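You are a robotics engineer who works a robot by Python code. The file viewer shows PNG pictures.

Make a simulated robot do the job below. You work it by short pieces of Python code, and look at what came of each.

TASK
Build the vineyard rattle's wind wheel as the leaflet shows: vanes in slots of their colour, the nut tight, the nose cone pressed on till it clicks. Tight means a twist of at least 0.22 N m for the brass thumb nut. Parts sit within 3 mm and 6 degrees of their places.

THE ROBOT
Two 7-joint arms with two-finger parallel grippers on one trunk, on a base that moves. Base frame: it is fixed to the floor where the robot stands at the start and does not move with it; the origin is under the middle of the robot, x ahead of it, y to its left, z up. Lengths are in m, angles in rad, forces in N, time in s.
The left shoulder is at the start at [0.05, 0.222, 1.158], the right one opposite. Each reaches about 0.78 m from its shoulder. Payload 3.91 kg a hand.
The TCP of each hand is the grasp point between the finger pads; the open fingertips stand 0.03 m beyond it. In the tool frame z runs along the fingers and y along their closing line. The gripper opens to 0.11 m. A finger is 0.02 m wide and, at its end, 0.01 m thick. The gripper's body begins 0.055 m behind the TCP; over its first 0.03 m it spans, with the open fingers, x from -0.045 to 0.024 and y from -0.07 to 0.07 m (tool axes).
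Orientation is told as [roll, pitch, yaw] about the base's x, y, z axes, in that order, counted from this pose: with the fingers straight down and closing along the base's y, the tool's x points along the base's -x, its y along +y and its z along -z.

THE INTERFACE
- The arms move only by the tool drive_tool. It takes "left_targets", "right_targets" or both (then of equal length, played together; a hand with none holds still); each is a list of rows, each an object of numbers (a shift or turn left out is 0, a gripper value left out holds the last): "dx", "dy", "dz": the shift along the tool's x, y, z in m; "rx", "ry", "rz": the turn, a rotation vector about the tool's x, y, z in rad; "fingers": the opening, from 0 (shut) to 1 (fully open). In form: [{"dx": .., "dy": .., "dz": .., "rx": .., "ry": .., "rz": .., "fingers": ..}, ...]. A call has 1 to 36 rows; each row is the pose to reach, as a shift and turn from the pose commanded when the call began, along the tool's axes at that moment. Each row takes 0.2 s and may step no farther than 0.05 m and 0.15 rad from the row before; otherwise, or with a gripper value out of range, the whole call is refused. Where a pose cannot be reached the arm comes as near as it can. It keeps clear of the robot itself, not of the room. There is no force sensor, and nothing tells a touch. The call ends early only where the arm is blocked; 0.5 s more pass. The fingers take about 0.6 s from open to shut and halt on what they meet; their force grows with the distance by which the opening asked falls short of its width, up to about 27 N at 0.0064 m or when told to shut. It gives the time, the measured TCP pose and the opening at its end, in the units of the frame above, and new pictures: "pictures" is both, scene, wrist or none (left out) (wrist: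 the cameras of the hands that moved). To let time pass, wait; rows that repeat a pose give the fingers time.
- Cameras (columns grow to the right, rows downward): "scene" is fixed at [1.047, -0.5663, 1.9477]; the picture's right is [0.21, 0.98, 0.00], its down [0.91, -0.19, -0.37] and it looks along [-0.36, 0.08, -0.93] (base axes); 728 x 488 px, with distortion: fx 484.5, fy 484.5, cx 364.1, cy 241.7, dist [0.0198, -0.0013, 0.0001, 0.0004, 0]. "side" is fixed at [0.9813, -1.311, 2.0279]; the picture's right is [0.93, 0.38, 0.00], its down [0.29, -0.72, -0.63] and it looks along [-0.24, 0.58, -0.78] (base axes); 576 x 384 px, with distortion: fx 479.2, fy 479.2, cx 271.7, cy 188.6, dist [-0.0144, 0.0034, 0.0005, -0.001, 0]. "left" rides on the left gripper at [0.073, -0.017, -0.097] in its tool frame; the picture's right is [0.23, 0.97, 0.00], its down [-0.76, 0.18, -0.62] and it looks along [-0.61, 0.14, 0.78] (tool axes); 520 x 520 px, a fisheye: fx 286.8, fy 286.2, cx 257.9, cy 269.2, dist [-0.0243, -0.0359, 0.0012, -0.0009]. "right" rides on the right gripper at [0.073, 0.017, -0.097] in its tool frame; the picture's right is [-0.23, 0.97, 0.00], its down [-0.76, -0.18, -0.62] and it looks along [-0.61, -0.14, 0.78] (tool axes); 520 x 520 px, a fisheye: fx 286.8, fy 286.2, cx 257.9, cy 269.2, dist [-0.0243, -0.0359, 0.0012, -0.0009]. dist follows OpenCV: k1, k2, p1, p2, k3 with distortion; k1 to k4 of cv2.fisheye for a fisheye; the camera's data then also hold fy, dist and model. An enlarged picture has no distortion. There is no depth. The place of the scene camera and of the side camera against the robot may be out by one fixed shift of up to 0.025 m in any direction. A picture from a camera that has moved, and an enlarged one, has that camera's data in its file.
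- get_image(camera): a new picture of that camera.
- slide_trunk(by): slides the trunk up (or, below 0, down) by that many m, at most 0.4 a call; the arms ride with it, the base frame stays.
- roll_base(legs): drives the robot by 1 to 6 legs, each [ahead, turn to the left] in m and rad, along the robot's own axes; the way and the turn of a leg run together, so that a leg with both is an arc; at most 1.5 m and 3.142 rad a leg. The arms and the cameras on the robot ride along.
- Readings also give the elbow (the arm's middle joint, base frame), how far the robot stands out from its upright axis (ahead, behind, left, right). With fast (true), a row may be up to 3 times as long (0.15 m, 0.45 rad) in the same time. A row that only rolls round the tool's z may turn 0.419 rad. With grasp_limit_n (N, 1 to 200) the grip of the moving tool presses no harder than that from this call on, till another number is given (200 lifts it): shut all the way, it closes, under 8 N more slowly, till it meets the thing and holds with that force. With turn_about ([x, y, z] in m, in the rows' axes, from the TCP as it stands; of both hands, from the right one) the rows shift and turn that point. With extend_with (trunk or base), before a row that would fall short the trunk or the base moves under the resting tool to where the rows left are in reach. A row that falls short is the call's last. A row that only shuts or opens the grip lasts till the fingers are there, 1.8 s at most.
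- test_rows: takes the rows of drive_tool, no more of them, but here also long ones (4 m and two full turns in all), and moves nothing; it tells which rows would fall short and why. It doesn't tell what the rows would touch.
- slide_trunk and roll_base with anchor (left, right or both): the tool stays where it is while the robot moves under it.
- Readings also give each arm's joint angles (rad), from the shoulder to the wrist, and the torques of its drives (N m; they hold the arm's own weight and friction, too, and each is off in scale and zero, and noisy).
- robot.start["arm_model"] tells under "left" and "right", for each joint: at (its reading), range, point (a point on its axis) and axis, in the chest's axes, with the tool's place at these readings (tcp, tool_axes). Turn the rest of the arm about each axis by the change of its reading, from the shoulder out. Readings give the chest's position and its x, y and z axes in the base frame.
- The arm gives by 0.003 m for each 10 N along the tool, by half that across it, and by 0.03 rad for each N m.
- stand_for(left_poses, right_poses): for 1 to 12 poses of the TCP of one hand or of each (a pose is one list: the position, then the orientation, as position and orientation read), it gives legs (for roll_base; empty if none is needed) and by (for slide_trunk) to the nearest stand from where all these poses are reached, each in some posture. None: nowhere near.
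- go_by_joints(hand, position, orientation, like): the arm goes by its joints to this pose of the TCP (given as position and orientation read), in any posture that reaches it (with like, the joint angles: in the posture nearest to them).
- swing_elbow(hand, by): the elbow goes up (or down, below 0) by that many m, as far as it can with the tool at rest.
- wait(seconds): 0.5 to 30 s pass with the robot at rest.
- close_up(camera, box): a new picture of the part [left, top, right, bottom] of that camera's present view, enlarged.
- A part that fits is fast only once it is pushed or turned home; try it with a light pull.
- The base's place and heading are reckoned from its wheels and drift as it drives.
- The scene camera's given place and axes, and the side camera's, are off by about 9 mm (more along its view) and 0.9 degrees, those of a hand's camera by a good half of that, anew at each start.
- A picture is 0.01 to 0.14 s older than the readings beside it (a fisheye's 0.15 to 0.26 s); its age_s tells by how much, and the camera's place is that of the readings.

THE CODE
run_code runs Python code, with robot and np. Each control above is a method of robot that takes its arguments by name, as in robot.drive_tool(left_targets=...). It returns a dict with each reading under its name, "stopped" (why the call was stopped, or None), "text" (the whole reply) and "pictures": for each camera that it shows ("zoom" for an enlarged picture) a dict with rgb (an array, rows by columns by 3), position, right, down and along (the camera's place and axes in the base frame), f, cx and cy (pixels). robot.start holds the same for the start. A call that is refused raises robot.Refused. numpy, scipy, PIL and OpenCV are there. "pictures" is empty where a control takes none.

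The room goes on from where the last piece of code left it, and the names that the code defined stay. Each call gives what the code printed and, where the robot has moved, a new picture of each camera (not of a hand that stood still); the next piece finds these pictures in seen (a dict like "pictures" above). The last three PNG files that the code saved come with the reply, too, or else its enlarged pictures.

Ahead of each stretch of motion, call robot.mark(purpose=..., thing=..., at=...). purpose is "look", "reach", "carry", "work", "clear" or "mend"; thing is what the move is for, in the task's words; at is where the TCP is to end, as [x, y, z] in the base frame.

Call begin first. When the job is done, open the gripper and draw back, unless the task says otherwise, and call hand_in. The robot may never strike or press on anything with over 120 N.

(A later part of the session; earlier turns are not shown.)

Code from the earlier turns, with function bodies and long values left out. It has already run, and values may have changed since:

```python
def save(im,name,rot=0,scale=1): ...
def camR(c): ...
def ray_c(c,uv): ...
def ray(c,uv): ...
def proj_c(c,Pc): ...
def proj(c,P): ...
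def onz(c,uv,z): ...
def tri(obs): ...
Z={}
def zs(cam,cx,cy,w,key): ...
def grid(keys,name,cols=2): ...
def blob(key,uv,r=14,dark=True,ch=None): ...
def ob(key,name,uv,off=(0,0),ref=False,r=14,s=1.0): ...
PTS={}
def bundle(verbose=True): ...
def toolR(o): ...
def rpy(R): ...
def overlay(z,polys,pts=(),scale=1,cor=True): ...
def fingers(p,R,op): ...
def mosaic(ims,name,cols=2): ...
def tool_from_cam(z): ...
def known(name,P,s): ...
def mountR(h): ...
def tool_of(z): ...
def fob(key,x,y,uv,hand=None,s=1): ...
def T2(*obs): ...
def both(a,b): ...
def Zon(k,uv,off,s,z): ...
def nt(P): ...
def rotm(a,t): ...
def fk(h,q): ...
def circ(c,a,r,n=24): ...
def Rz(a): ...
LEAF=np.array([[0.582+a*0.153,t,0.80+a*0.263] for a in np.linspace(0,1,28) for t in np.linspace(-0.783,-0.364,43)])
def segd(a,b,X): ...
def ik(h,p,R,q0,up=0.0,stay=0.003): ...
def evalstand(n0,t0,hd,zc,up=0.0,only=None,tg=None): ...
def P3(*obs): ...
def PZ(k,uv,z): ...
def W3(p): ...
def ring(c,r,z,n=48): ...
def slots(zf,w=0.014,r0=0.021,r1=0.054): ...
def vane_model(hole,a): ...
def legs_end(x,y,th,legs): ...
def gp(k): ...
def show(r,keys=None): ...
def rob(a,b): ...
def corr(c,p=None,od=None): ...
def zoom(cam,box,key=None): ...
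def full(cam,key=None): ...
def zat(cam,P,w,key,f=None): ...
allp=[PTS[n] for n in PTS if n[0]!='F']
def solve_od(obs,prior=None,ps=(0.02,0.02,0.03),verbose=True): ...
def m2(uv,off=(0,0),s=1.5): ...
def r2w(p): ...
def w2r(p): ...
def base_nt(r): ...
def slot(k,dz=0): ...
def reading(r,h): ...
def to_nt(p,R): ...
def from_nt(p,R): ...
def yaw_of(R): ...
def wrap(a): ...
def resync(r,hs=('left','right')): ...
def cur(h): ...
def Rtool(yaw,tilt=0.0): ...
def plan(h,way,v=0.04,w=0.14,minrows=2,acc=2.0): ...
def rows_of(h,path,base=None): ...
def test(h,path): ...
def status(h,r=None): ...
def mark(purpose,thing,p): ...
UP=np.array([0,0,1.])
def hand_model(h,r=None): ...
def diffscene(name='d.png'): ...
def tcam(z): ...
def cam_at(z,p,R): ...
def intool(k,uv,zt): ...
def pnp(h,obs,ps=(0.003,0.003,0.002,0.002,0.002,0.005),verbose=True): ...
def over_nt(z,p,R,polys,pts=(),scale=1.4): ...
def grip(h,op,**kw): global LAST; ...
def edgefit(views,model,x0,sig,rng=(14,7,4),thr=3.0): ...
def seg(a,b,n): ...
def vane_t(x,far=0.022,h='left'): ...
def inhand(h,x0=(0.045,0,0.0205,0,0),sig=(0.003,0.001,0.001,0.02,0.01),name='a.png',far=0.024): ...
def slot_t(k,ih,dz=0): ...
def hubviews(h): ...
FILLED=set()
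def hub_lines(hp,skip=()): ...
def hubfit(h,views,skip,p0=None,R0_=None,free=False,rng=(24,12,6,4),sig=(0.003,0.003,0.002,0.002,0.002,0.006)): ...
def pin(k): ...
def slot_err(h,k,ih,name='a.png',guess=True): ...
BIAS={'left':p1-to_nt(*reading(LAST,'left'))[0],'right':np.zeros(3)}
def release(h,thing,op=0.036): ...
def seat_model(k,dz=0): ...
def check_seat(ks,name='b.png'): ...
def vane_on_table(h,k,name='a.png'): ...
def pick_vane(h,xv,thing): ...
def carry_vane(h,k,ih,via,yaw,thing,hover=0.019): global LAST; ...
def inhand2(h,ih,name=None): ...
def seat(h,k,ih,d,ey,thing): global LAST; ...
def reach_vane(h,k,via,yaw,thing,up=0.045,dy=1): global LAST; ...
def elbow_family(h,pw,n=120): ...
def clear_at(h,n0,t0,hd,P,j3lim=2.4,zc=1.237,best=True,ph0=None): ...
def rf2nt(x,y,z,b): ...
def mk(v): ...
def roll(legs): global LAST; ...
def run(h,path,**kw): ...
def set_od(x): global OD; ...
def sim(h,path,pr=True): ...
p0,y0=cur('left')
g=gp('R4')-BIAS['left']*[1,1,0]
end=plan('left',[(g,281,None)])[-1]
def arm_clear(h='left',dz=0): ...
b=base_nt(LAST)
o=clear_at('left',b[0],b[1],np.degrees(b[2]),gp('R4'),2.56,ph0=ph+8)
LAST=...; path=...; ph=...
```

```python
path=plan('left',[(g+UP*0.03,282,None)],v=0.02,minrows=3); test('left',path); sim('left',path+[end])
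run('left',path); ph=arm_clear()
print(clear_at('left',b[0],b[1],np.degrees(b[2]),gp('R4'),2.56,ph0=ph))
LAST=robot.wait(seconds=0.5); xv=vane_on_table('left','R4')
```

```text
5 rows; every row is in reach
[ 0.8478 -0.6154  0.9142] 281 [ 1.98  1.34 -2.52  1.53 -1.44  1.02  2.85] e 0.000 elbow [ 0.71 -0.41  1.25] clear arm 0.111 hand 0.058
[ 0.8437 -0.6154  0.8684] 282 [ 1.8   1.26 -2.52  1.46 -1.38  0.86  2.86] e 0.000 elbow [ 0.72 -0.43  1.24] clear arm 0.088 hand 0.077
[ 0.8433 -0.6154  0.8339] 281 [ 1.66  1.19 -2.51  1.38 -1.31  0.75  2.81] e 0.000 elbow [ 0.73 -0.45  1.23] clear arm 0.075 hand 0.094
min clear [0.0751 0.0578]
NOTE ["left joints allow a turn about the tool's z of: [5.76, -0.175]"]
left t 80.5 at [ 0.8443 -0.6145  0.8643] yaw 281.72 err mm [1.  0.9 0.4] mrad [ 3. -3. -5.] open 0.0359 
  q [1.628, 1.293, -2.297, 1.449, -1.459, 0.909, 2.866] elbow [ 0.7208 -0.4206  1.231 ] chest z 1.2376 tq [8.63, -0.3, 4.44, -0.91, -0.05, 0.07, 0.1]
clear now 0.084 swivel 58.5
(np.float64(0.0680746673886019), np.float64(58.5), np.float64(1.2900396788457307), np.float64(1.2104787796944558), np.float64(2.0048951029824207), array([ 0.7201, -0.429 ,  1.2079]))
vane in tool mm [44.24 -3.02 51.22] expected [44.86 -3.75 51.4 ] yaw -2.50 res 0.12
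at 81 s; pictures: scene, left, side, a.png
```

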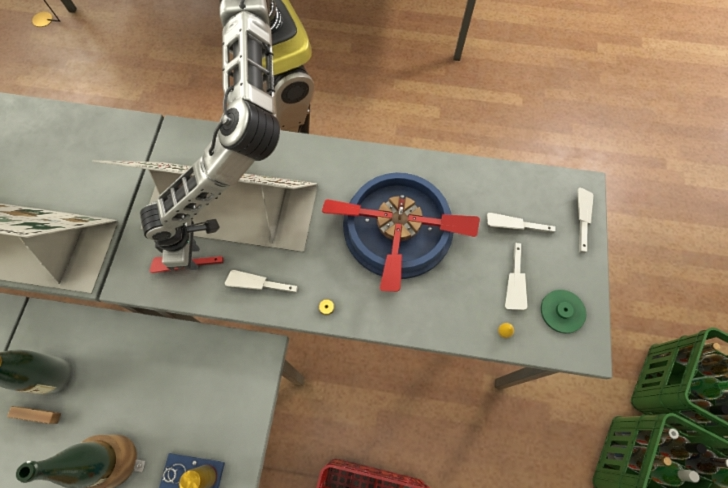

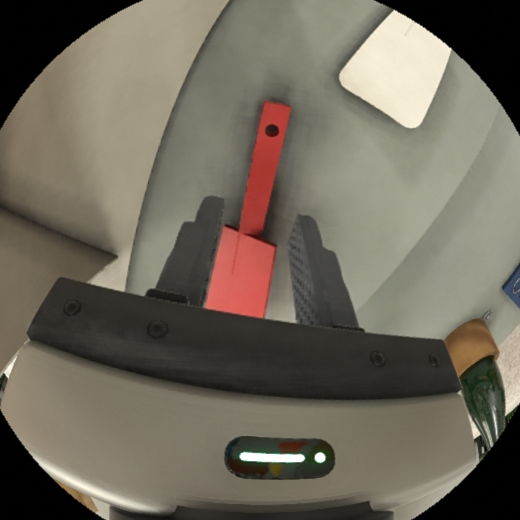

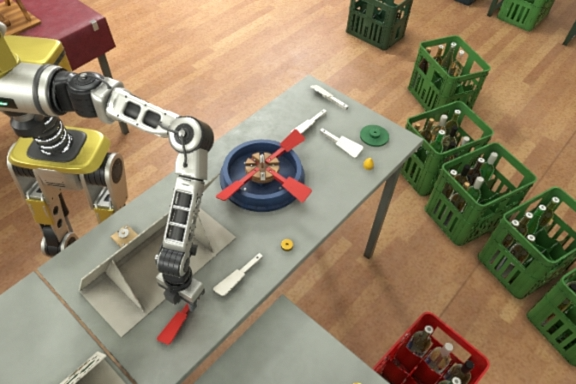

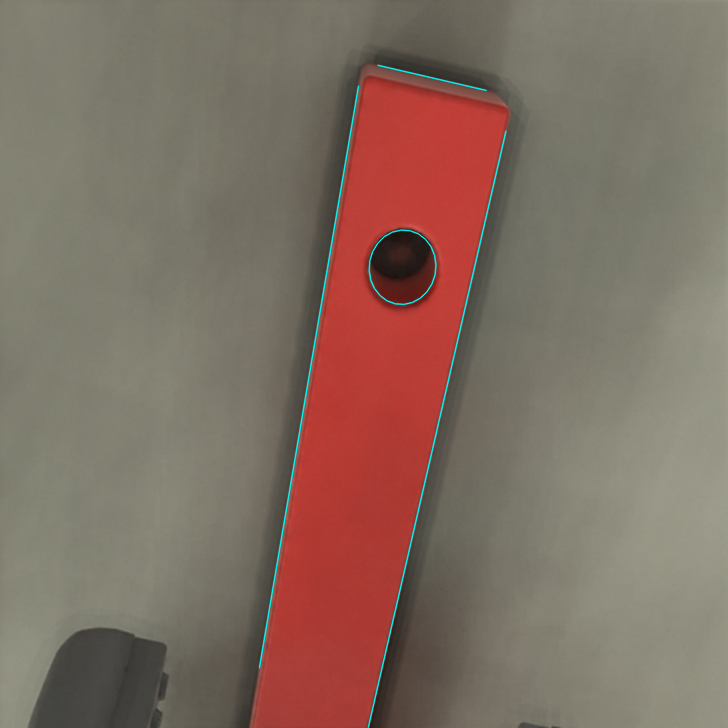

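```python
IH=pick_vane('left',xv,'red vane'); arm_clear()
for hd in (-30,-36,-42):
    print(hd,[np.round(clear_at('left',b[0],b[1],hd,gp('W4'),l)[0],3) for l in (2.5,2.2,1.9)])
    evalstand(b[0],b[1],hd,1.237,0.0,tg=[('left','p0',slot(0),180),('left','p0+',slot(0,0.08),180),('left','W4',gp('W4'),269),('left','p3',slot(3),315),('left','p1',slot(1),225)])
```

```text
NOTE ["left joints allow a turn about the tool's z of: [5.934, 0.0]"]
left t 82.3 at [ 0.8429 -0.6166  0.833 ] yaw 284.52 err mm [ 0.5 -0.3 -0.4] mrad [ 4. -2.  0.] open 0.0359 
  q [1.449, 1.251, -2.18, 1.381, -1.459, 0.855, 2.904] elbow [ 0.7209 -0.4333  1.2123] chest z 1.2367 tq [8.24, 2.05, 4.14, -0.74, -0.06, -0.05, 0.09]
left opening 0.0129 t 82.8 
in hand mm [44.27 -0.26 19.88] yaw,pitch deg [-0.02 -0.68] res px 0.07
clear now 0.069 swivel 57.00000000000001
-30 [np.float64(0.064), np.float64(0.055), np.float64(0.044)]
left p0 err 0.000 [ 1.23  2.12 -2.03  1.83 -1.58  0.8   0.19] elbow [ 0.39 -0.12  1.28] clear 0.258
left p0+ err 0.000 [ 1.26  2.3  -1.79  1.95 -1.54  1.08  0.14] elbow [ 0.34 -0.12  1.29] clear 0.280
left W4 err 0.000 [ 1.25  0.9  -1.85  0.91 -1.39  1.03  2.06] elbow [ 0.65 -0.32  1.17] clear 0.042
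left p3 err 0.000 [ 1.39  1.73 -1.99  1.54 -1.51  0.98  2.66] elbow [ 0.5  -0.14  1.23] clear 0.168
left p1 err 0.000 [ 1.24  2.03 -1.99  1.93 -1.7   0.85  1.23] elbow [ 0.41 -0.12  1.27] clear 0.199
-36 [np.float64(0.071), np.float64(0.061), np.float64(0.052)]
left p0 err 0.000 [ 1.2   2.24 -2.1   1.82 -1.5   0.72  0.11] elbow [ 0.4  -0.14  1.29] clear 0.258
left p0+ err 0.000 [ 1.21  2.44 -1.84  1.93 -1.47  1.    0.06] elbow [ 0.35 -0.15  1.31] clear 0.280
left W4 err 0.000 [ 1.25  1.08 -1.89  1.03 -1.37  0.98  2.1 ] elbow [ 0.66 -0.31  1.18] clear 0.051
left p3 err 0.000 [ 1.36  1.88 -2.01  1.56 -1.48  0.93  2.62] elbow [ 0.5  -0.16  1.24] clear 0.168
left p1 err 0.000 [ 1.18  2.16 -2.04  1.94 -1.65  0.76  1.17] elbow [ 0.43 -0.14  1.29] clear 0.199
-42 [np.float64(0.075), np.float64(0.067), np.float64(0.059)]
left p0 err 0.000 [ 1.18  2.35 -2.19  1.79 -1.41  0.65 -0.  ] elbow [ 0.42 -0.16  1.3 ] clear 0.258
left p0+ err 0.000 [ 1.06  2.52 -1.93  1.9  -1.31  0.83 -0.07] elbow [ 0.38 -0.17  1.34] clear 0.280
left W4 err 0.000 [ 1.25  1.25 -1.95  1.13 -1.34  0.92  2.11] elbow [ 0.67 -0.32  1.2 ] clear 0.059
left p3 err 0.000 [ 1.33  2.02 -2.05  1.56 -1.43  0.89  2.56] elbow [ 0.51 -0.17  1.25] clear 0.168
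left p1 err 0.000 [ 1.14  2.27 -2.11  1.92 -1.57  0.66  1.09] elbow [ 0.44 -0.16  1.3 ] clear 0.199
at 83 s; pictures: scene, left, side, b.png
```

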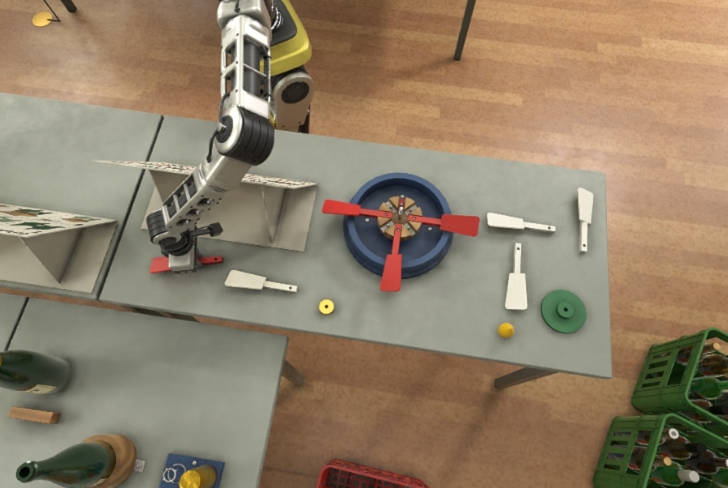

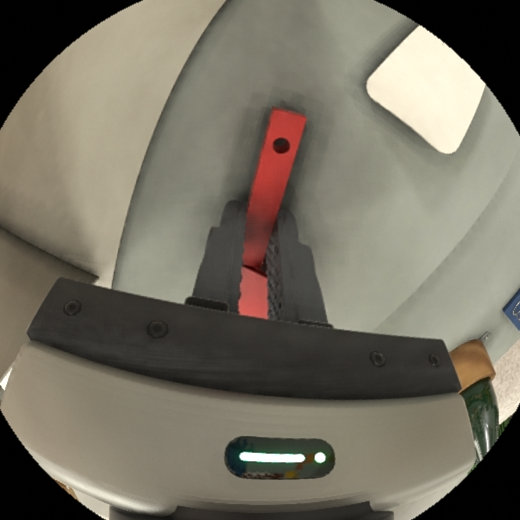

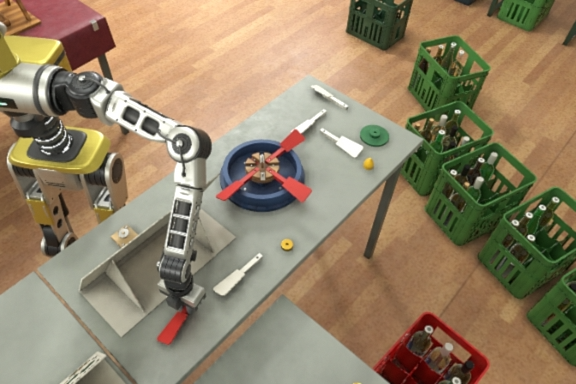

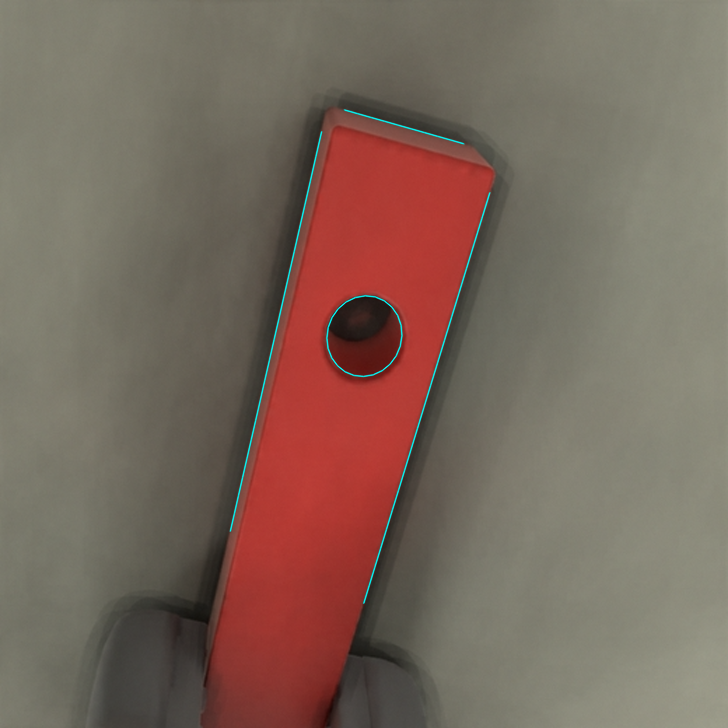

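```python
p0,y0=cur('left')
path=plan('left',[(p0+[0.004,0.003,0.05],y0-2,None),((0.858,-0.52,0.945),None,None),((0.855,-0.38,0.97),None,None),((0.815,-0.27,0.975),225,None)])
test('left',path); sim('left',path)
mark('carry','red vane',slot(0)); run('left',path); arm_clear()
roll([[0.0,0.28]]); status('left')
```

```text
13 rows; every row is in reach
[ 0.843  -0.6162  0.8433] 284 [ 1.47  1.27 -2.18  1.4  -1.47  0.88  2.9 ] e 0.000 elbow [ 0.72 -0.43  1.22] clear arm 0.073 hand 0.090
[ 0.8549 -0.5658  0.9265] 273 [ 1.67  1.55 -2.08  1.56 -1.56  1.17  2.61] e 0.000 elbow [ 0.69 -0.36  1.23] clear arm 0.112 hand 0.057
[ 0.8573 -0.4549  0.9604] 255 [ 1.71  1.86 -1.94  1.6  -1.62  1.33  2.03] e 0.000 elbow [ 0.64 -0.28  1.22] clear arm 0.120 hand 0.055
[ 0.8474 -0.34    0.9726] 237 [ 1.69  2.1  -1.85  1.52 -1.62  1.39  1.41] e 0.000 elbow [ 0.58 -0.24  1.22] clear arm 0.131 hand 0.085
[ 0.815 -0.27   0.975] 225 [ 1.66  2.27 -1.81  1.52 -1.62  1.4   1.03] e 0.000 elbow [ 0.53 -0.22  1.22] clear arm 0.154 hand 0.063
min clear [0.0731 0.0539]
NOTE ["left joints allow a turn about the tool's z of: [4.014, -1.92]"]
left t 86.0 at [ 0.814 -0.271  0.973] yaw 225.11 err mm [-1. -1. -2.] mrad [1. 0. 2.] open 0.0129 
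  q [1.618, 2.257, -1.813, 1.518, -1.588, 1.363, 1.033] elbow [ 0.5371 -0.2216  1.2241] chest z 1.2371 tq [-2.93, -1.11, 5.94, -0.48, -0.04, 0.05, 0.11]
clear now 0.153 swivel 82.5
[-0.0021, -0.6338, -1.066] None t 87.7
base (np.float64(0.21723858496482457), np.float64(-0.5806533092666426), np.float64(-0.7003126350794037)) -40.12495832973519
left t 87.7 at [ 0.7087 -0.1198  0.9734] yaw 240.86 err mm [0. 0. 0.] mrad [0. 0. 0.] open 0.0129 
  q [1.602, 2.257, -1.792, 1.52, -1.581, 1.372, 1.035] elbow [ 0.4253 -0.1477  1.2178] chest z 1.2302 tq [-3.05, -0.66, 6.31, -0.8, 0.08, 0.09, 0.15]
at 88 s; pictures: scene, right, left, side
```

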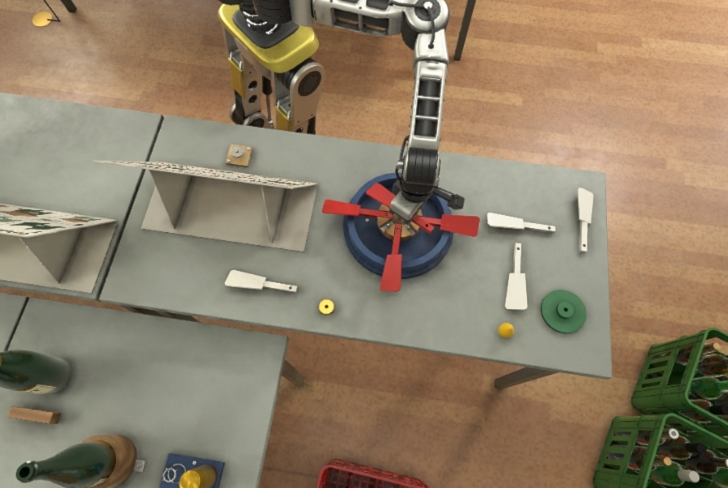

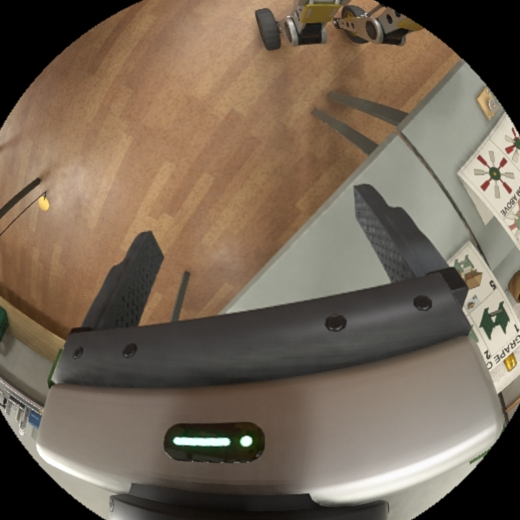

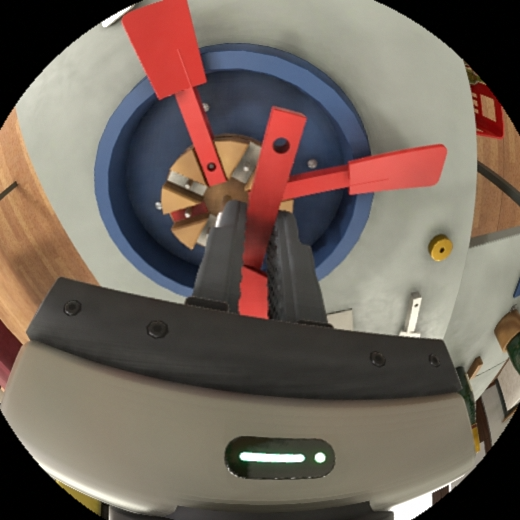

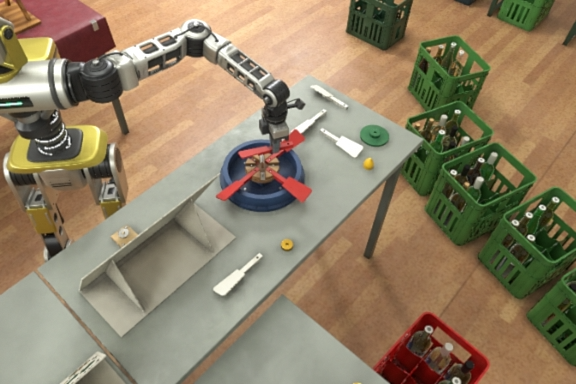

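```python
LAST=robot.wait(seconds=0.5)
fl=full('left'); zs('left',195,160,130,'A1'); zs('left',425,270,80,'A2'); zs('left',312,165,60,'A3')
p,R=to_nt(*reading(LAST,'left'))
mosaic([over_nt(Z[k],p,R,[],allp) for k in ['A1','A2','A3']],'a.png')
```

```text
at 88 s; pictures: scene, side, a.png
```

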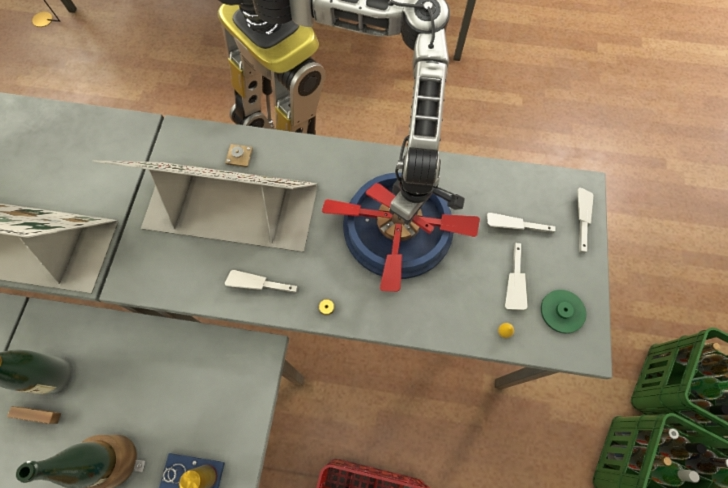

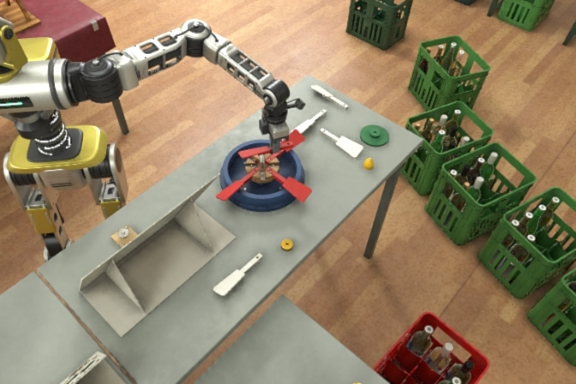

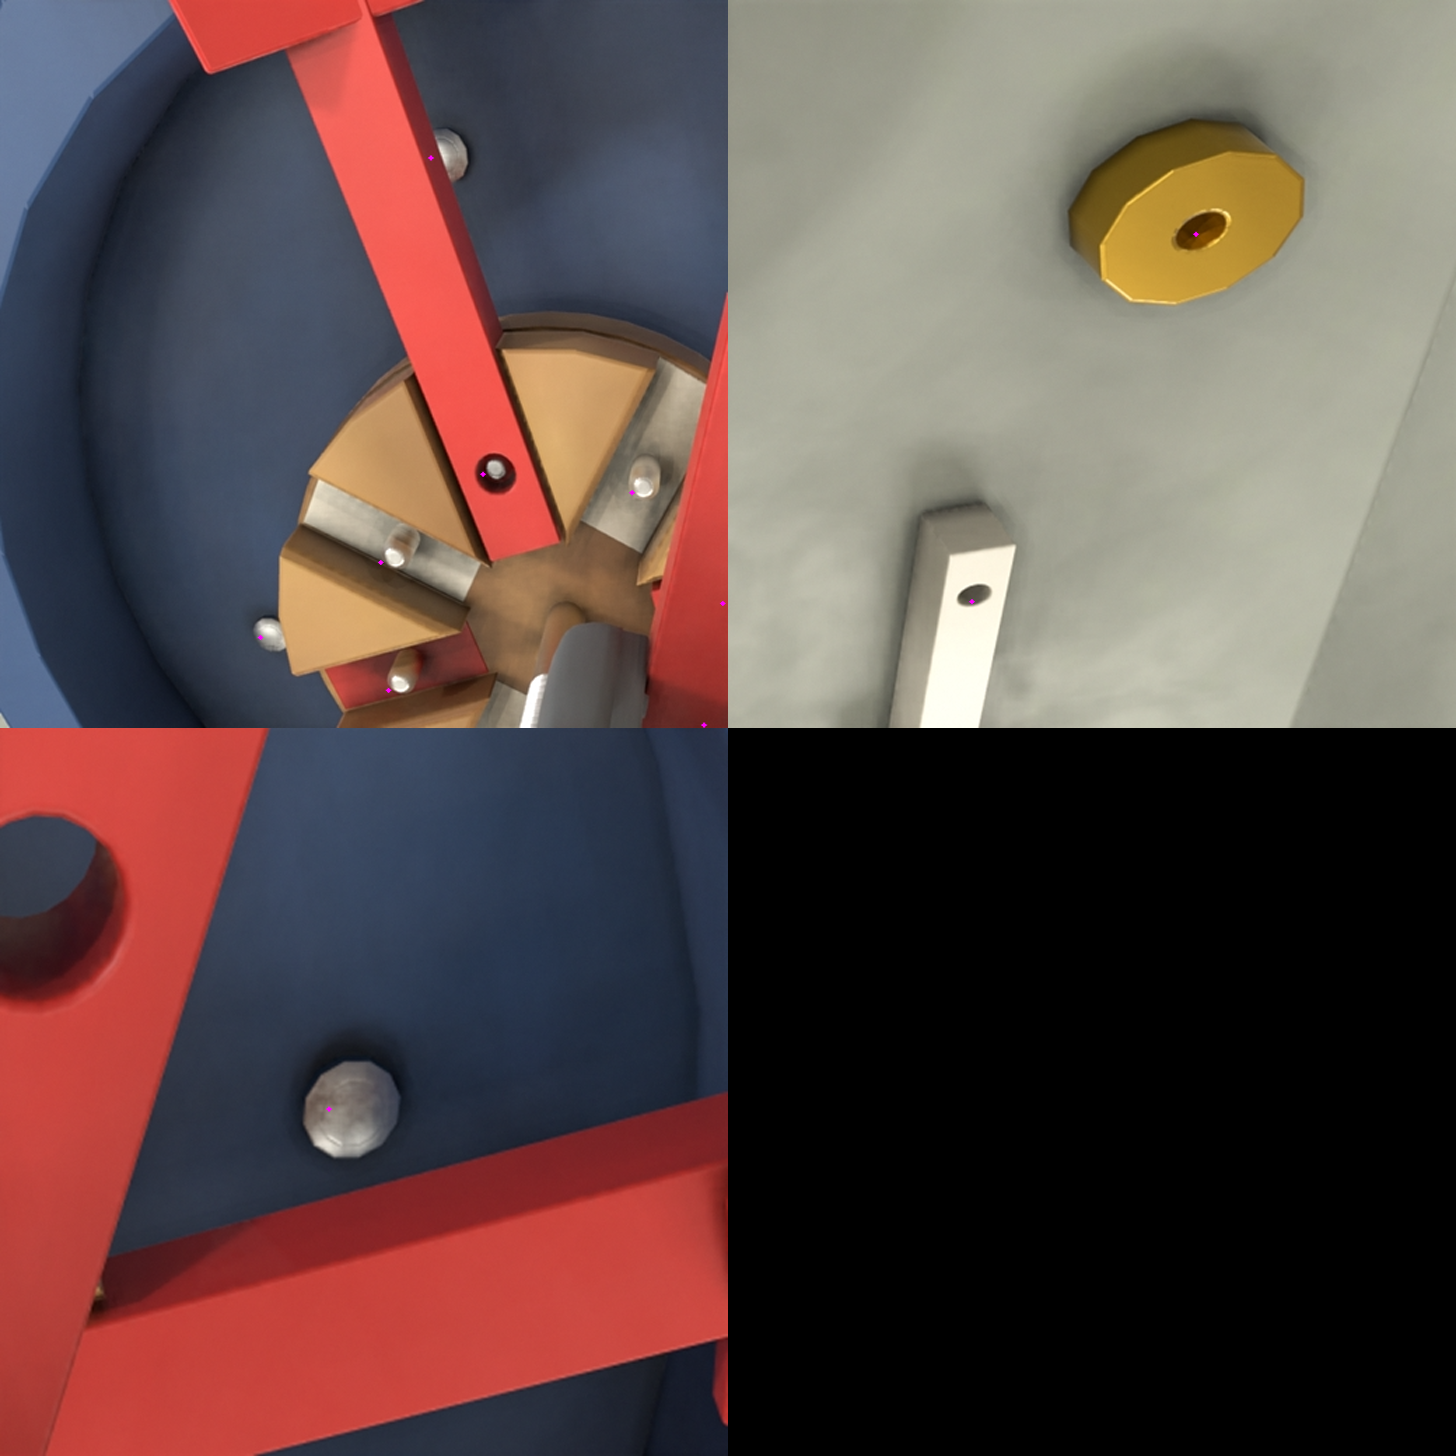

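```python
o=[('A1','p6',m2((495,468),s=1.4)),('A1','p5',m2((644,486),s=1.4)),('A1','p7',m2((395,557),s=1.4)),('A1','p0',m2((400,684),s=1.4)),('A1','dN',m2((269,634),s=1.4)),('A2','nut',m2((1202,230),(728,0),1.4)),('A2','W4',m2((974,594),(728,0),1.4)),('A3','dF',m2((351,1109),(0,728),1.4))]
p,R=pnp('left',[(k,nt(PTS[n]),uv) for k,n,uv in o]); BIAS['left']=p-to_nt(*reading(LAST,'left'))[0]; print(BIAS)
s=slot_t(0,IH)-BIAS['left']
path=plan('left',[((0.62,-0.137,0.968),195,None),(s+UP*0.055,181,None),(s+UP*0.021,180,None)])
res=robot.test_rows(left_targets=rows_of('left',path+[(s,path[-1][1],0,path[-1][3])]))['text']; print(res)
if res=='every row is in reach':
    mark('carry','red vane',s); run('left',path); LAST=robot.wait(seconds=0.5)
    IH,_=inhand2('left',IH,'b.png')
    d,ey,_=slot_err('left',0,IH)
```

```text
true [ 0.7066 -0.1193  0.975 ] minus cmd mm [-2.16  0.48  1.59] mrad [-0.6 -1.   1.9] res [0.27 0.31 0.31 0.15 0.38 0.32 0.46 0.69]
{'left': array([-0.0023,  0.0004,  0.0015]), 'right': array([0., 0., 0.])}
every row is in reach
NOTE ["left joints allow a turn about the tool's z of: [2.967, -2.967]"]
left t 90.8 at [ 0.5948 -0.1413  0.9038] yaw 180.18 err mm [-1.7 -1.   0.4] mrad [-8.  1.  3.] open 0.0129 
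  q [1.37, 2.464, -2.07, 1.838, -1.566, 0.929, 0.033] elbow [ 0.3635 -0.1514  1.267 ] chest z 1.232 tq [-4.88, 1.7, 4.84, -0.94, -0.06, -0.02, 0.14]
in hand mm [43.85 -0.3  19.86] yaw,pitch deg [-0.02 -0.68] res px 0.22
true [ 0.5942 -0.1409  0.9047] minus cmd mm [-2.3  -0.6   1.35] mrad [-6.7  2.2  4.1] res px 0.49 []
hole->pin mm [  0.45   0.74 -20.78] yaw deg -0.25 slope deg 0.80
at 91 s; pictures: scene, left, side, b.png, a.png
```

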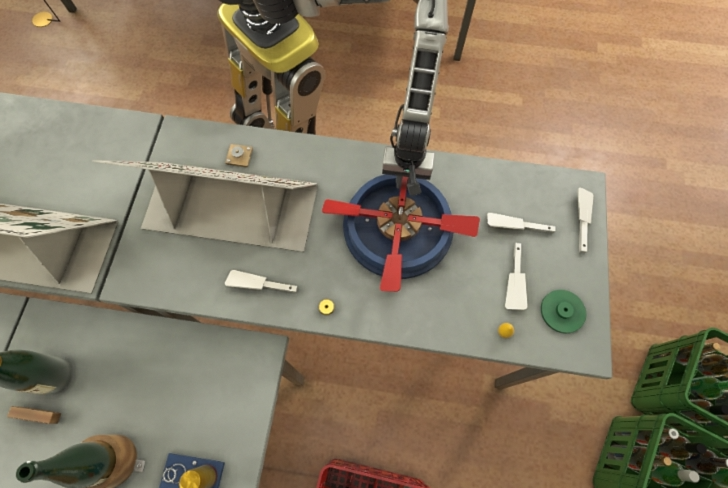

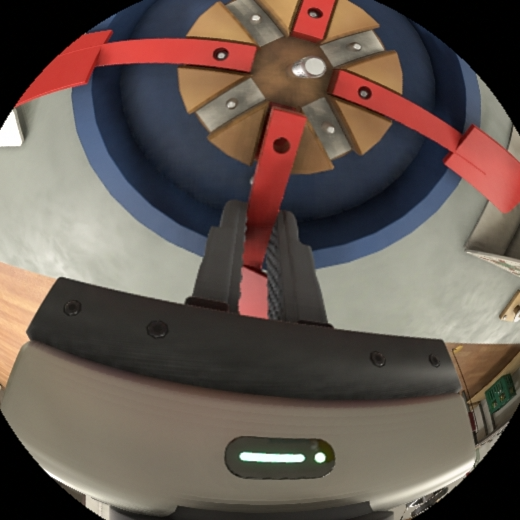

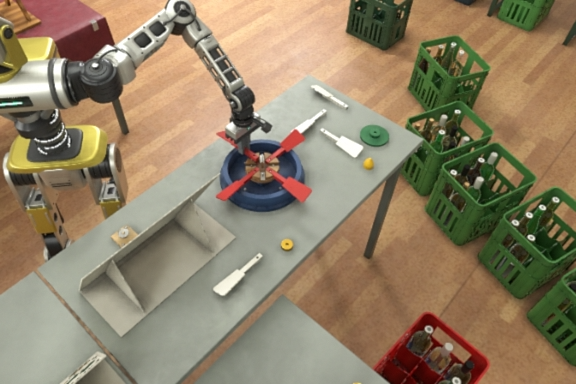

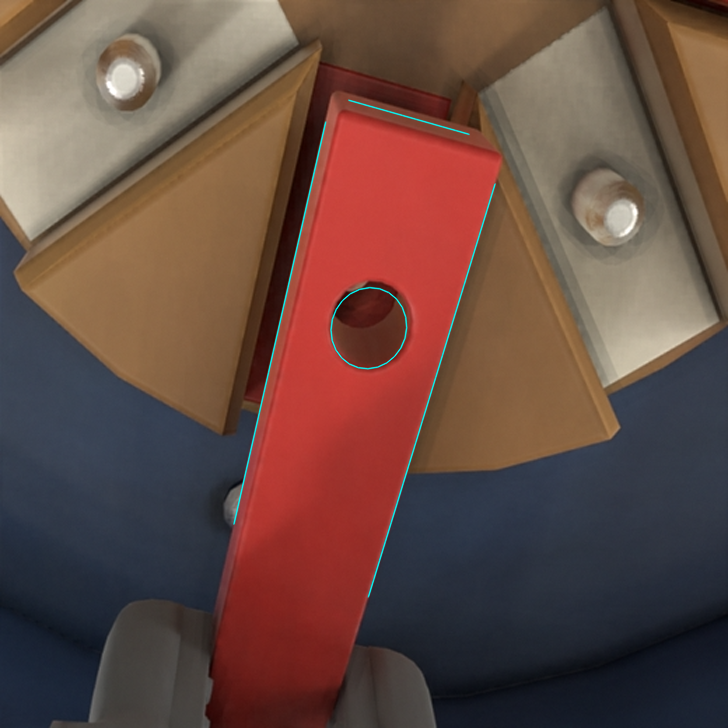

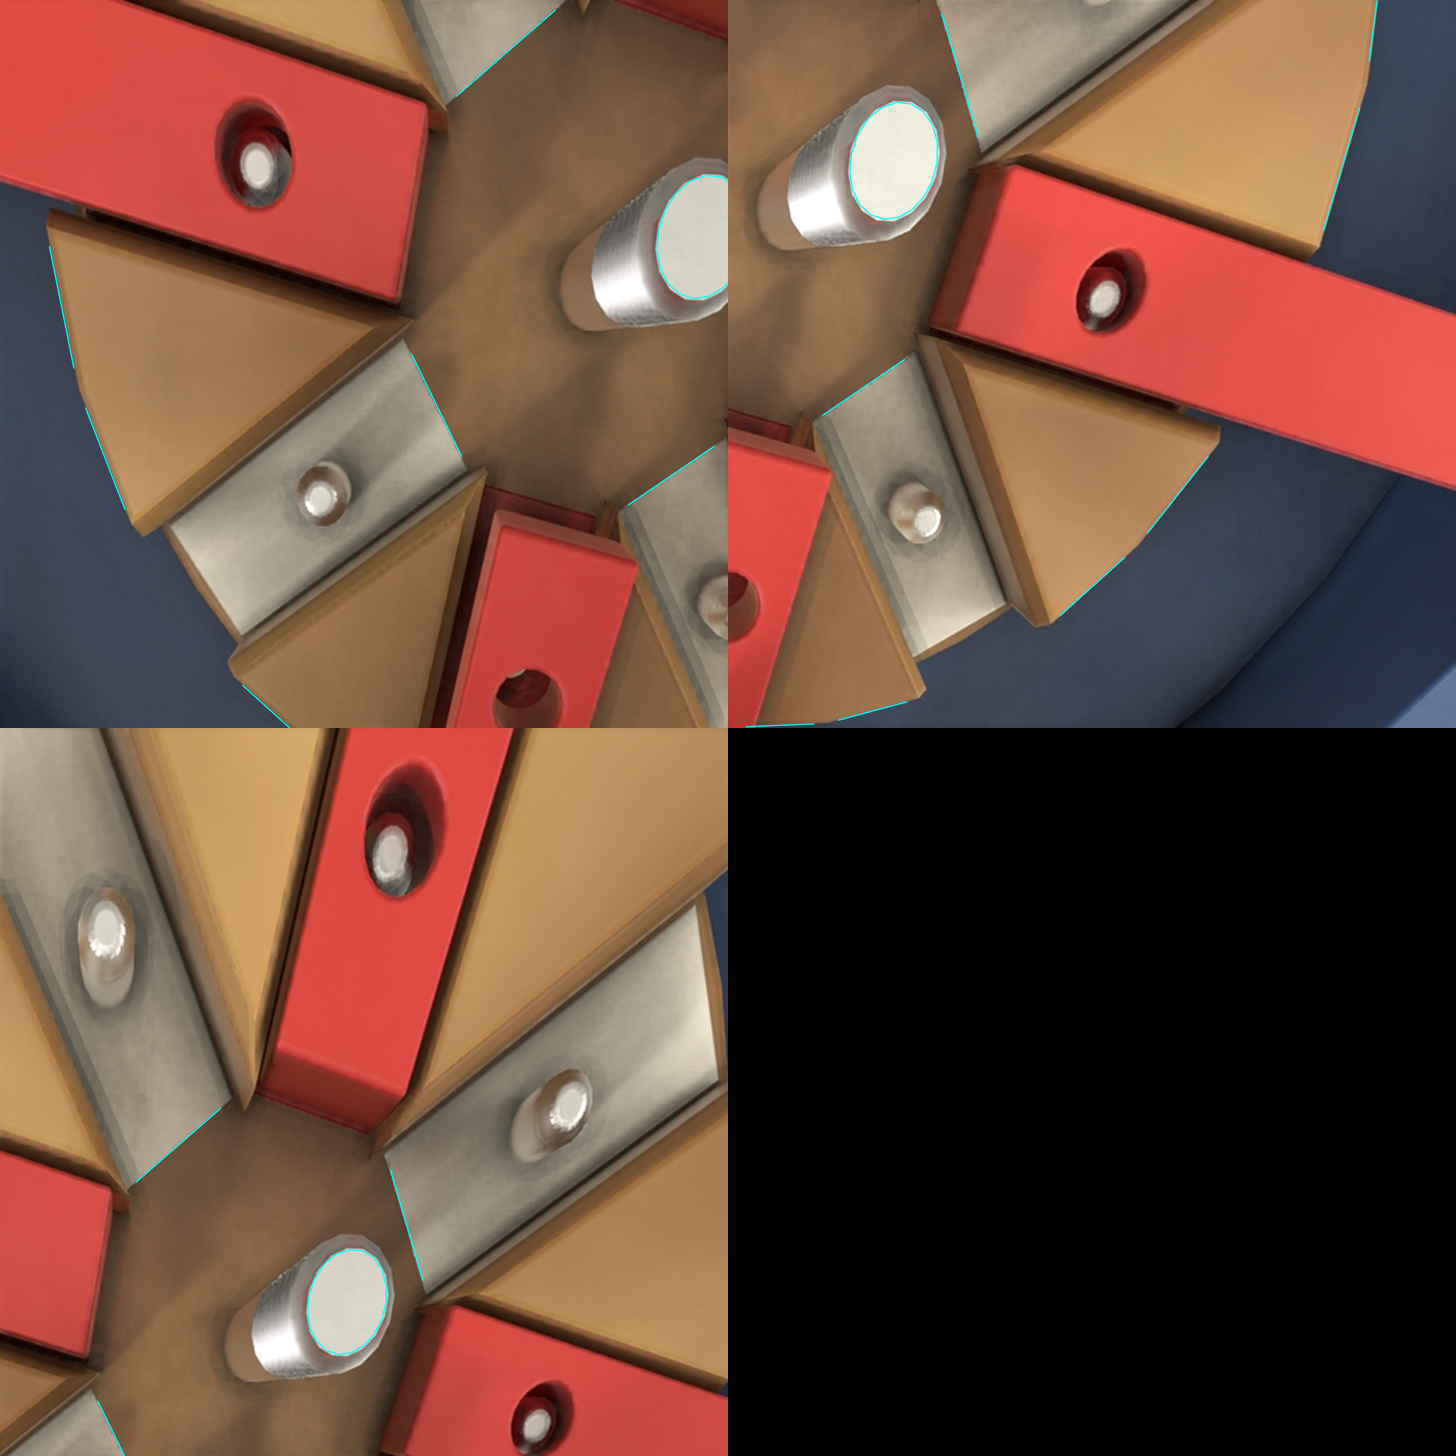

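```python
IH[0]=0.0443
d,ey,_=slot_err('left',0,IH,None)
d=seat('left',0,IH,d,ey,'red vane')
```

```text
true [ 0.5942 -0.1409  0.9047] minus cmd mm [-2.3  -0.59  1.35] mrad [-6.7  2.1  3.9] res px 0.49 []
hole->pin mm [ -0.     0.74 -20.78] yaw deg -0.24 slope deg 0.80
NOTE ["left joints allow a turn about the tool's z of: [2.967, -4.887]"]
left t 92.7 at [ 0.5964 -0.141   0.8845] yaw 180.18 err mm [-0.1 -1.6  1.1] mrad [-5.  3.  7.] open 0.0129 
  q [1.264, 2.375, -2.129, 1.805, -1.485, 0.775, 0.033] elbow [ 0.3941 -0.152   1.2794] chest z 1.2277 tq [-5.12, 2.66, 3.72, -0.57, -0.03, -0.06, 0.11]
in hand mm [44.36 -0.27 19.86] yaw,pitch deg [-0.23 -0.68] res px 0.26
true [ 0.5948 -0.1397  0.8863] minus cmd mm [-1.62 -0.29  2.85] mrad [-7.3  2.   7. ] res px 0.52 []
hole->pin mm [-0.68 -0.42 -2.31] yaw deg -0.17 slope deg 0.79
at 93 s; pictures: scene, left, side, a.png
```

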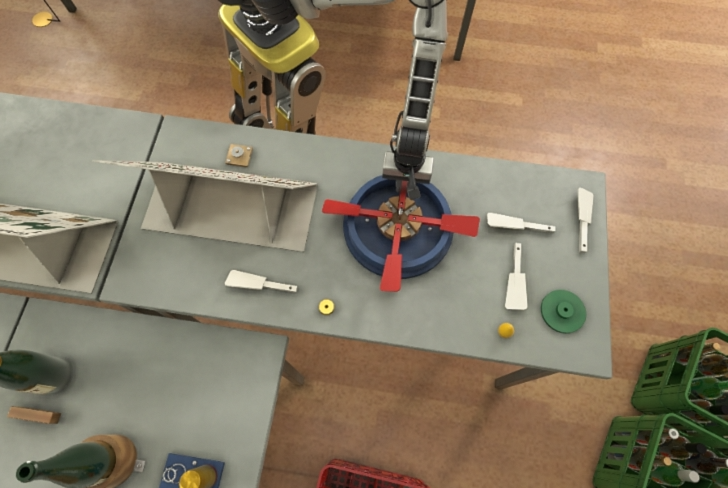

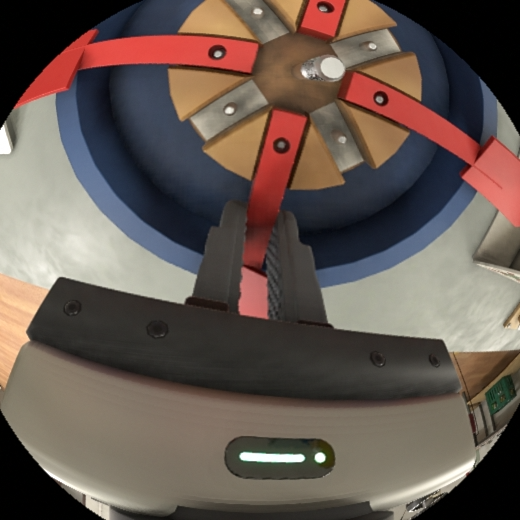

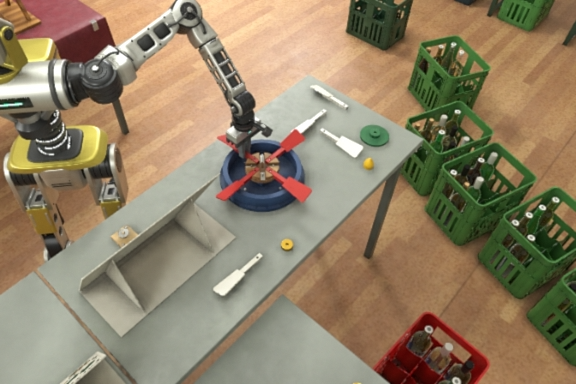

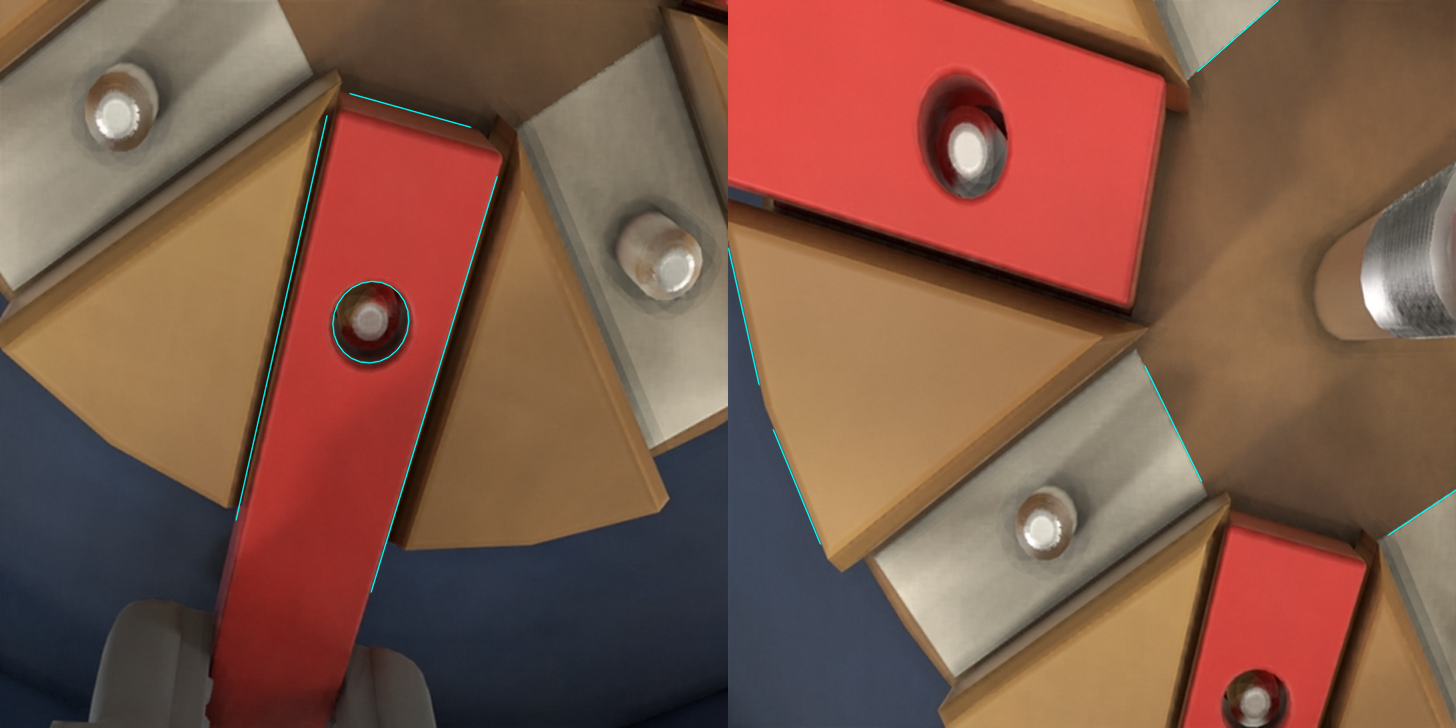

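```python
FILLED.add(0)
release('left','red vane')
p0,y0=cur('left'); g=gp('W4')-BIAS['left']*[1,1,0]; print(g)
path=plan('left',[(p0+UP*0.045,y0+1,None),((0.655,-0.15,0.972),None,None),((0.80,-0.24,0.975),None,None),((0.868,-0.36,0.955),None,None),(g+UP*0.08,269,None)])
end=plan('left',[(g,269,None)])[-1]
res=robot.test_rows(left_targets=rows_of('left',path+[end]))['text']; print(res); sim('left',path+[end])
if res=='every row is in reach':
    mark('reach','white vane',g); run('left',path); ph=arm_clear(); b=base_nt(LAST)
    for p_ in (ph,ph-10,ph-20): print(p_,clear_at('left',b[0],b[1],np.degrees(b[2]),gp('W4'),2.56,zc=LAST['chest position'][2],ph0=p_))
    check_seat([0,2,4,6])
```

```text
left opening 0.0358 t 93.3 
[ 0.8762 -0.4226  0.8339]
every row is in reach
[ 0.5965 -0.1394  0.893 ] 180 [ 1.24  2.38 -2.09  1.82 -1.49  0.79  0.04] e 0.000 elbow [ 0.39 -0.15  1.28] clear arm 0.259 hand 0.168
[ 0.6414 -0.147   0.969 ] 193 [ 1.15  2.39 -1.78  1.83 -1.37  1.01  0.28] e 0.000 elbow [ 0.39 -0.16  1.31] clear arm 0.255 hand 0.157
[ 0.7398 -0.1912  0.9745] 214 [ 1.14  2.1  -1.62  1.64 -1.37  1.13  0.78] e 0.000 elbow [ 0.48 -0.16  1.28] clear arm 0.200 hand 0.113
[ 0.8222 -0.2674  0.9733] 233 [ 1.15  1.79 -1.48  1.46 -1.44  1.26  1.28] e 0.000 elbow [ 0.56 -0.19  1.25] clear arm 0.162 hand 0.079
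[ 0.869  -0.3652  0.9533] 254 [ 1.18  1.5  -1.44  1.34 -1.54  1.32  1.82] e 0.000 elbow [ 0.62 -0.24  1.21] clear arm 0.122 hand 0.069
[ 0.8762 -0.4226  0.9139] 269 [ 1.15  1.34 -1.46  1.28 -1.57  1.25  2.19] e 0.000 elbow [ 0.64 -0.28  1.19] clear arm 0.090 hand 0.081
[ 0.8762 -0.4226  0.8339] 269 [ 1.    1.21 -1.5   1.1  -1.53  1.07  2.13] e 0.000 elbow [ 0.65 -0.3   1.16] clear arm 0.042 hand 0.122
min clear [0.0418 0.0671]
NOTE ["left joints allow a turn about the tool's z of: [5.061, -0.698]"]
left t 97.0 at [ 0.8782 -0.4229  0.9134] yaw 269.11 err mm [ 2.  -0.3 -0.5] mrad [-2.  3.  2.] open 0.0358 
  q [0.951, 1.339, -1.223, 1.279, -1.623, 1.285, 2.182] elbow [ 0.6422 -0.2769  1.1867] chest z 1.2309 tq [7.19, 7.26, 5.43, 0.05, 0.06, -0.08, 0.05]
clear now 0.087 swivel 82.5
82.5 (np.float64(0.030010235542259928), np.float64(82.5), np.float64(0.8000203167512677), np.float64(1.1265927754607703), np.float64(1.1584439737329466), array([ 0.6426, -0.2963,  1.1416]))
72.5 (np.float64(0.04180556526646399), np.float64(72.0), np.float64(0.9936983846875135), np.float64(1.1468434464610762), np.float64(1.4972841531262668), array([ 0.6525, -0.3013,  1.1639]))
62.5 (np.float64(0.05163301409501058), np.float64(63.0), np.float64(1.1670329637799164), np.float64(1.1414200879363954), np.float64(1.7948557992180287), array([ 0.6608, -0.3092,  1.1821]))
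at 97 s; pictures: scene, left, side, b.png
```

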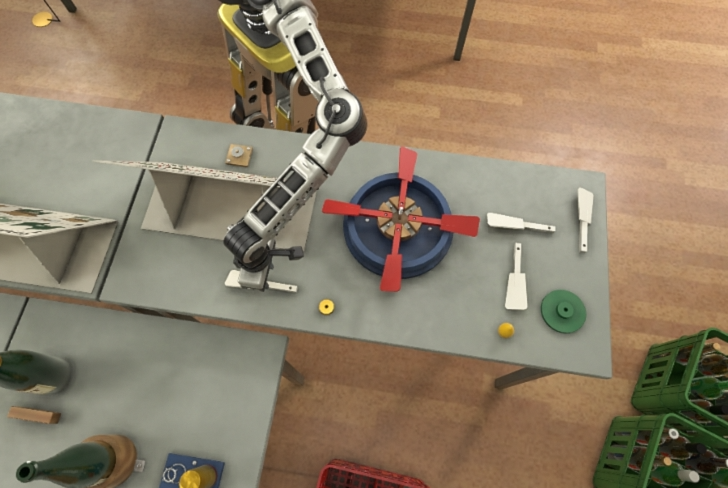

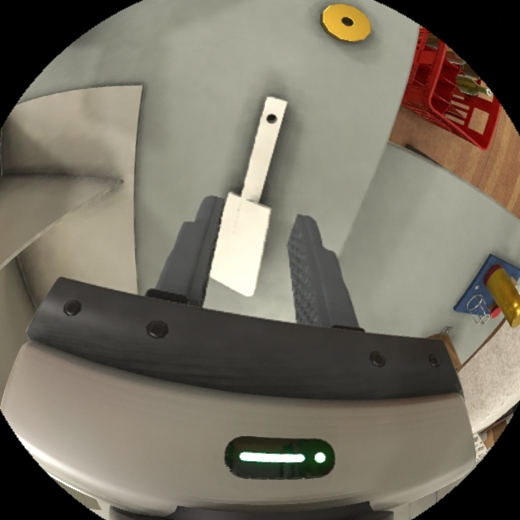

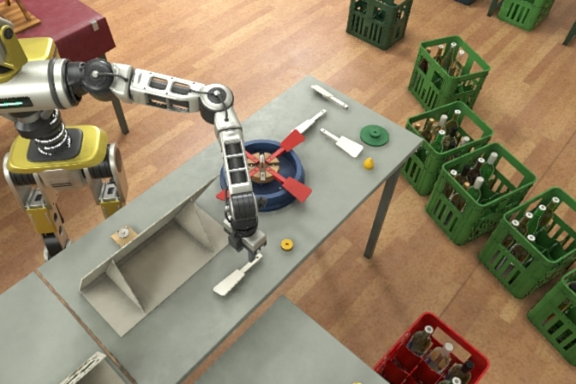

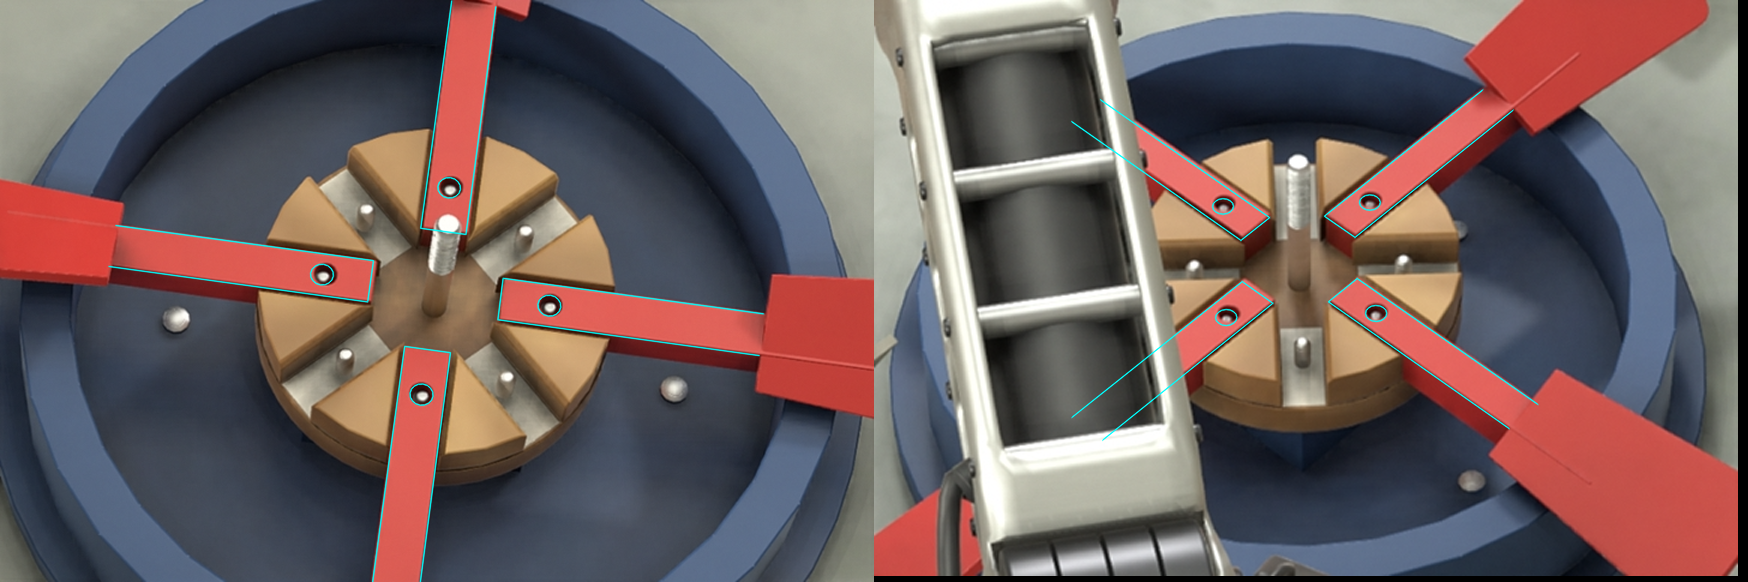

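```python
LAST=robot.swing_elbow(hand='left',by=0.09); status('left'); ph=arm_clear()
path=plan('left',[(g+UP*0.028,269,None)],v=0.02,minrows=3); test('left',path); sim('left',path+[end])
run('left',path); ph=arm_clear()
print(clear_at('left',b[0],b[1],np.degrees(b[2]),gp('W4'),2.56,zc=LAST['chest position'][2],ph0=ph))
LAST=robot.wait(seconds=0.5); xv=vane_on_table('left','W4')
```

```text
left t 99.2 at [ 0.8783 -0.423   0.9135] yaw 268.88 err mm [ 2.  -0.4 -0.4] mrad [-4.  5. -2.] open 0.0358 
  q [1.92, 1.25, -2.534, 1.279, -1.237, 1.012, 2.136] elbow [ 0.663  -0.3024  1.2501] chest z 1.2305 tq [7.84, -3.45, 4.88, -2.46, -0.06, 0.14, 0.08]
clear now 0.115 swivel 55.5
5 rows; every row is in reach
[ 0.8762 -0.4226  0.9095] 269 [ 1.9   1.23 -2.53  1.27 -1.23  1.    2.14] e 0.000 elbow [ 0.66 -0.3   1.25] clear arm 0.111 hand 0.084
[ 0.8762 -0.4226  0.8661] 269 [ 1.72  1.16 -2.51  1.18 -1.13  0.88  2.09] e 0.000 elbow [ 0.67 -0.32  1.23] clear arm 0.088 hand 0.105
[ 0.8762 -0.4226  0.8339] 269 [ 1.58  1.1  -2.48  1.1  -1.05  0.81  2.03] e 0.000 elbow [ 0.68 -0.34  1.22] clear arm 0.070 hand 0.122
min clear [0.0702 0.0835]
NOTE ["left joints allow a turn about the tool's z of: [5.061, -0.873]"]
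left t 100.6 at [ 0.877  -0.4213  0.8629] yaw 269.00 err mm [0.7 1.3 1. ] mrad [-4.  5. -0.] open 0.0358 
  q [1.573, 1.225, -2.258, 1.183, -1.264, 0.946, 2.114] elbow [ 0.6644 -0.3126  1.2174] chest z 1.2289 tq [8.98, 0.33, 4.11, -2.02, 0.0, 0.01, 0.04]
clear now 0.079 swivel 55.5
(np.float64(0.059089335845952946), np.float64(55.5), np.float64(1.3100848571822046), np.float64(1.1244380145572503), np.float64(2.039386090629813), array([ 0.6672, -0.3174,  1.1957]))
vane in tool mm [43.13 -0.93 49.47] expected [45.17 -1.93 49.44] yaw 0.18 res 0.5
at 101 s; pictures: scene, left, side, a.png
```

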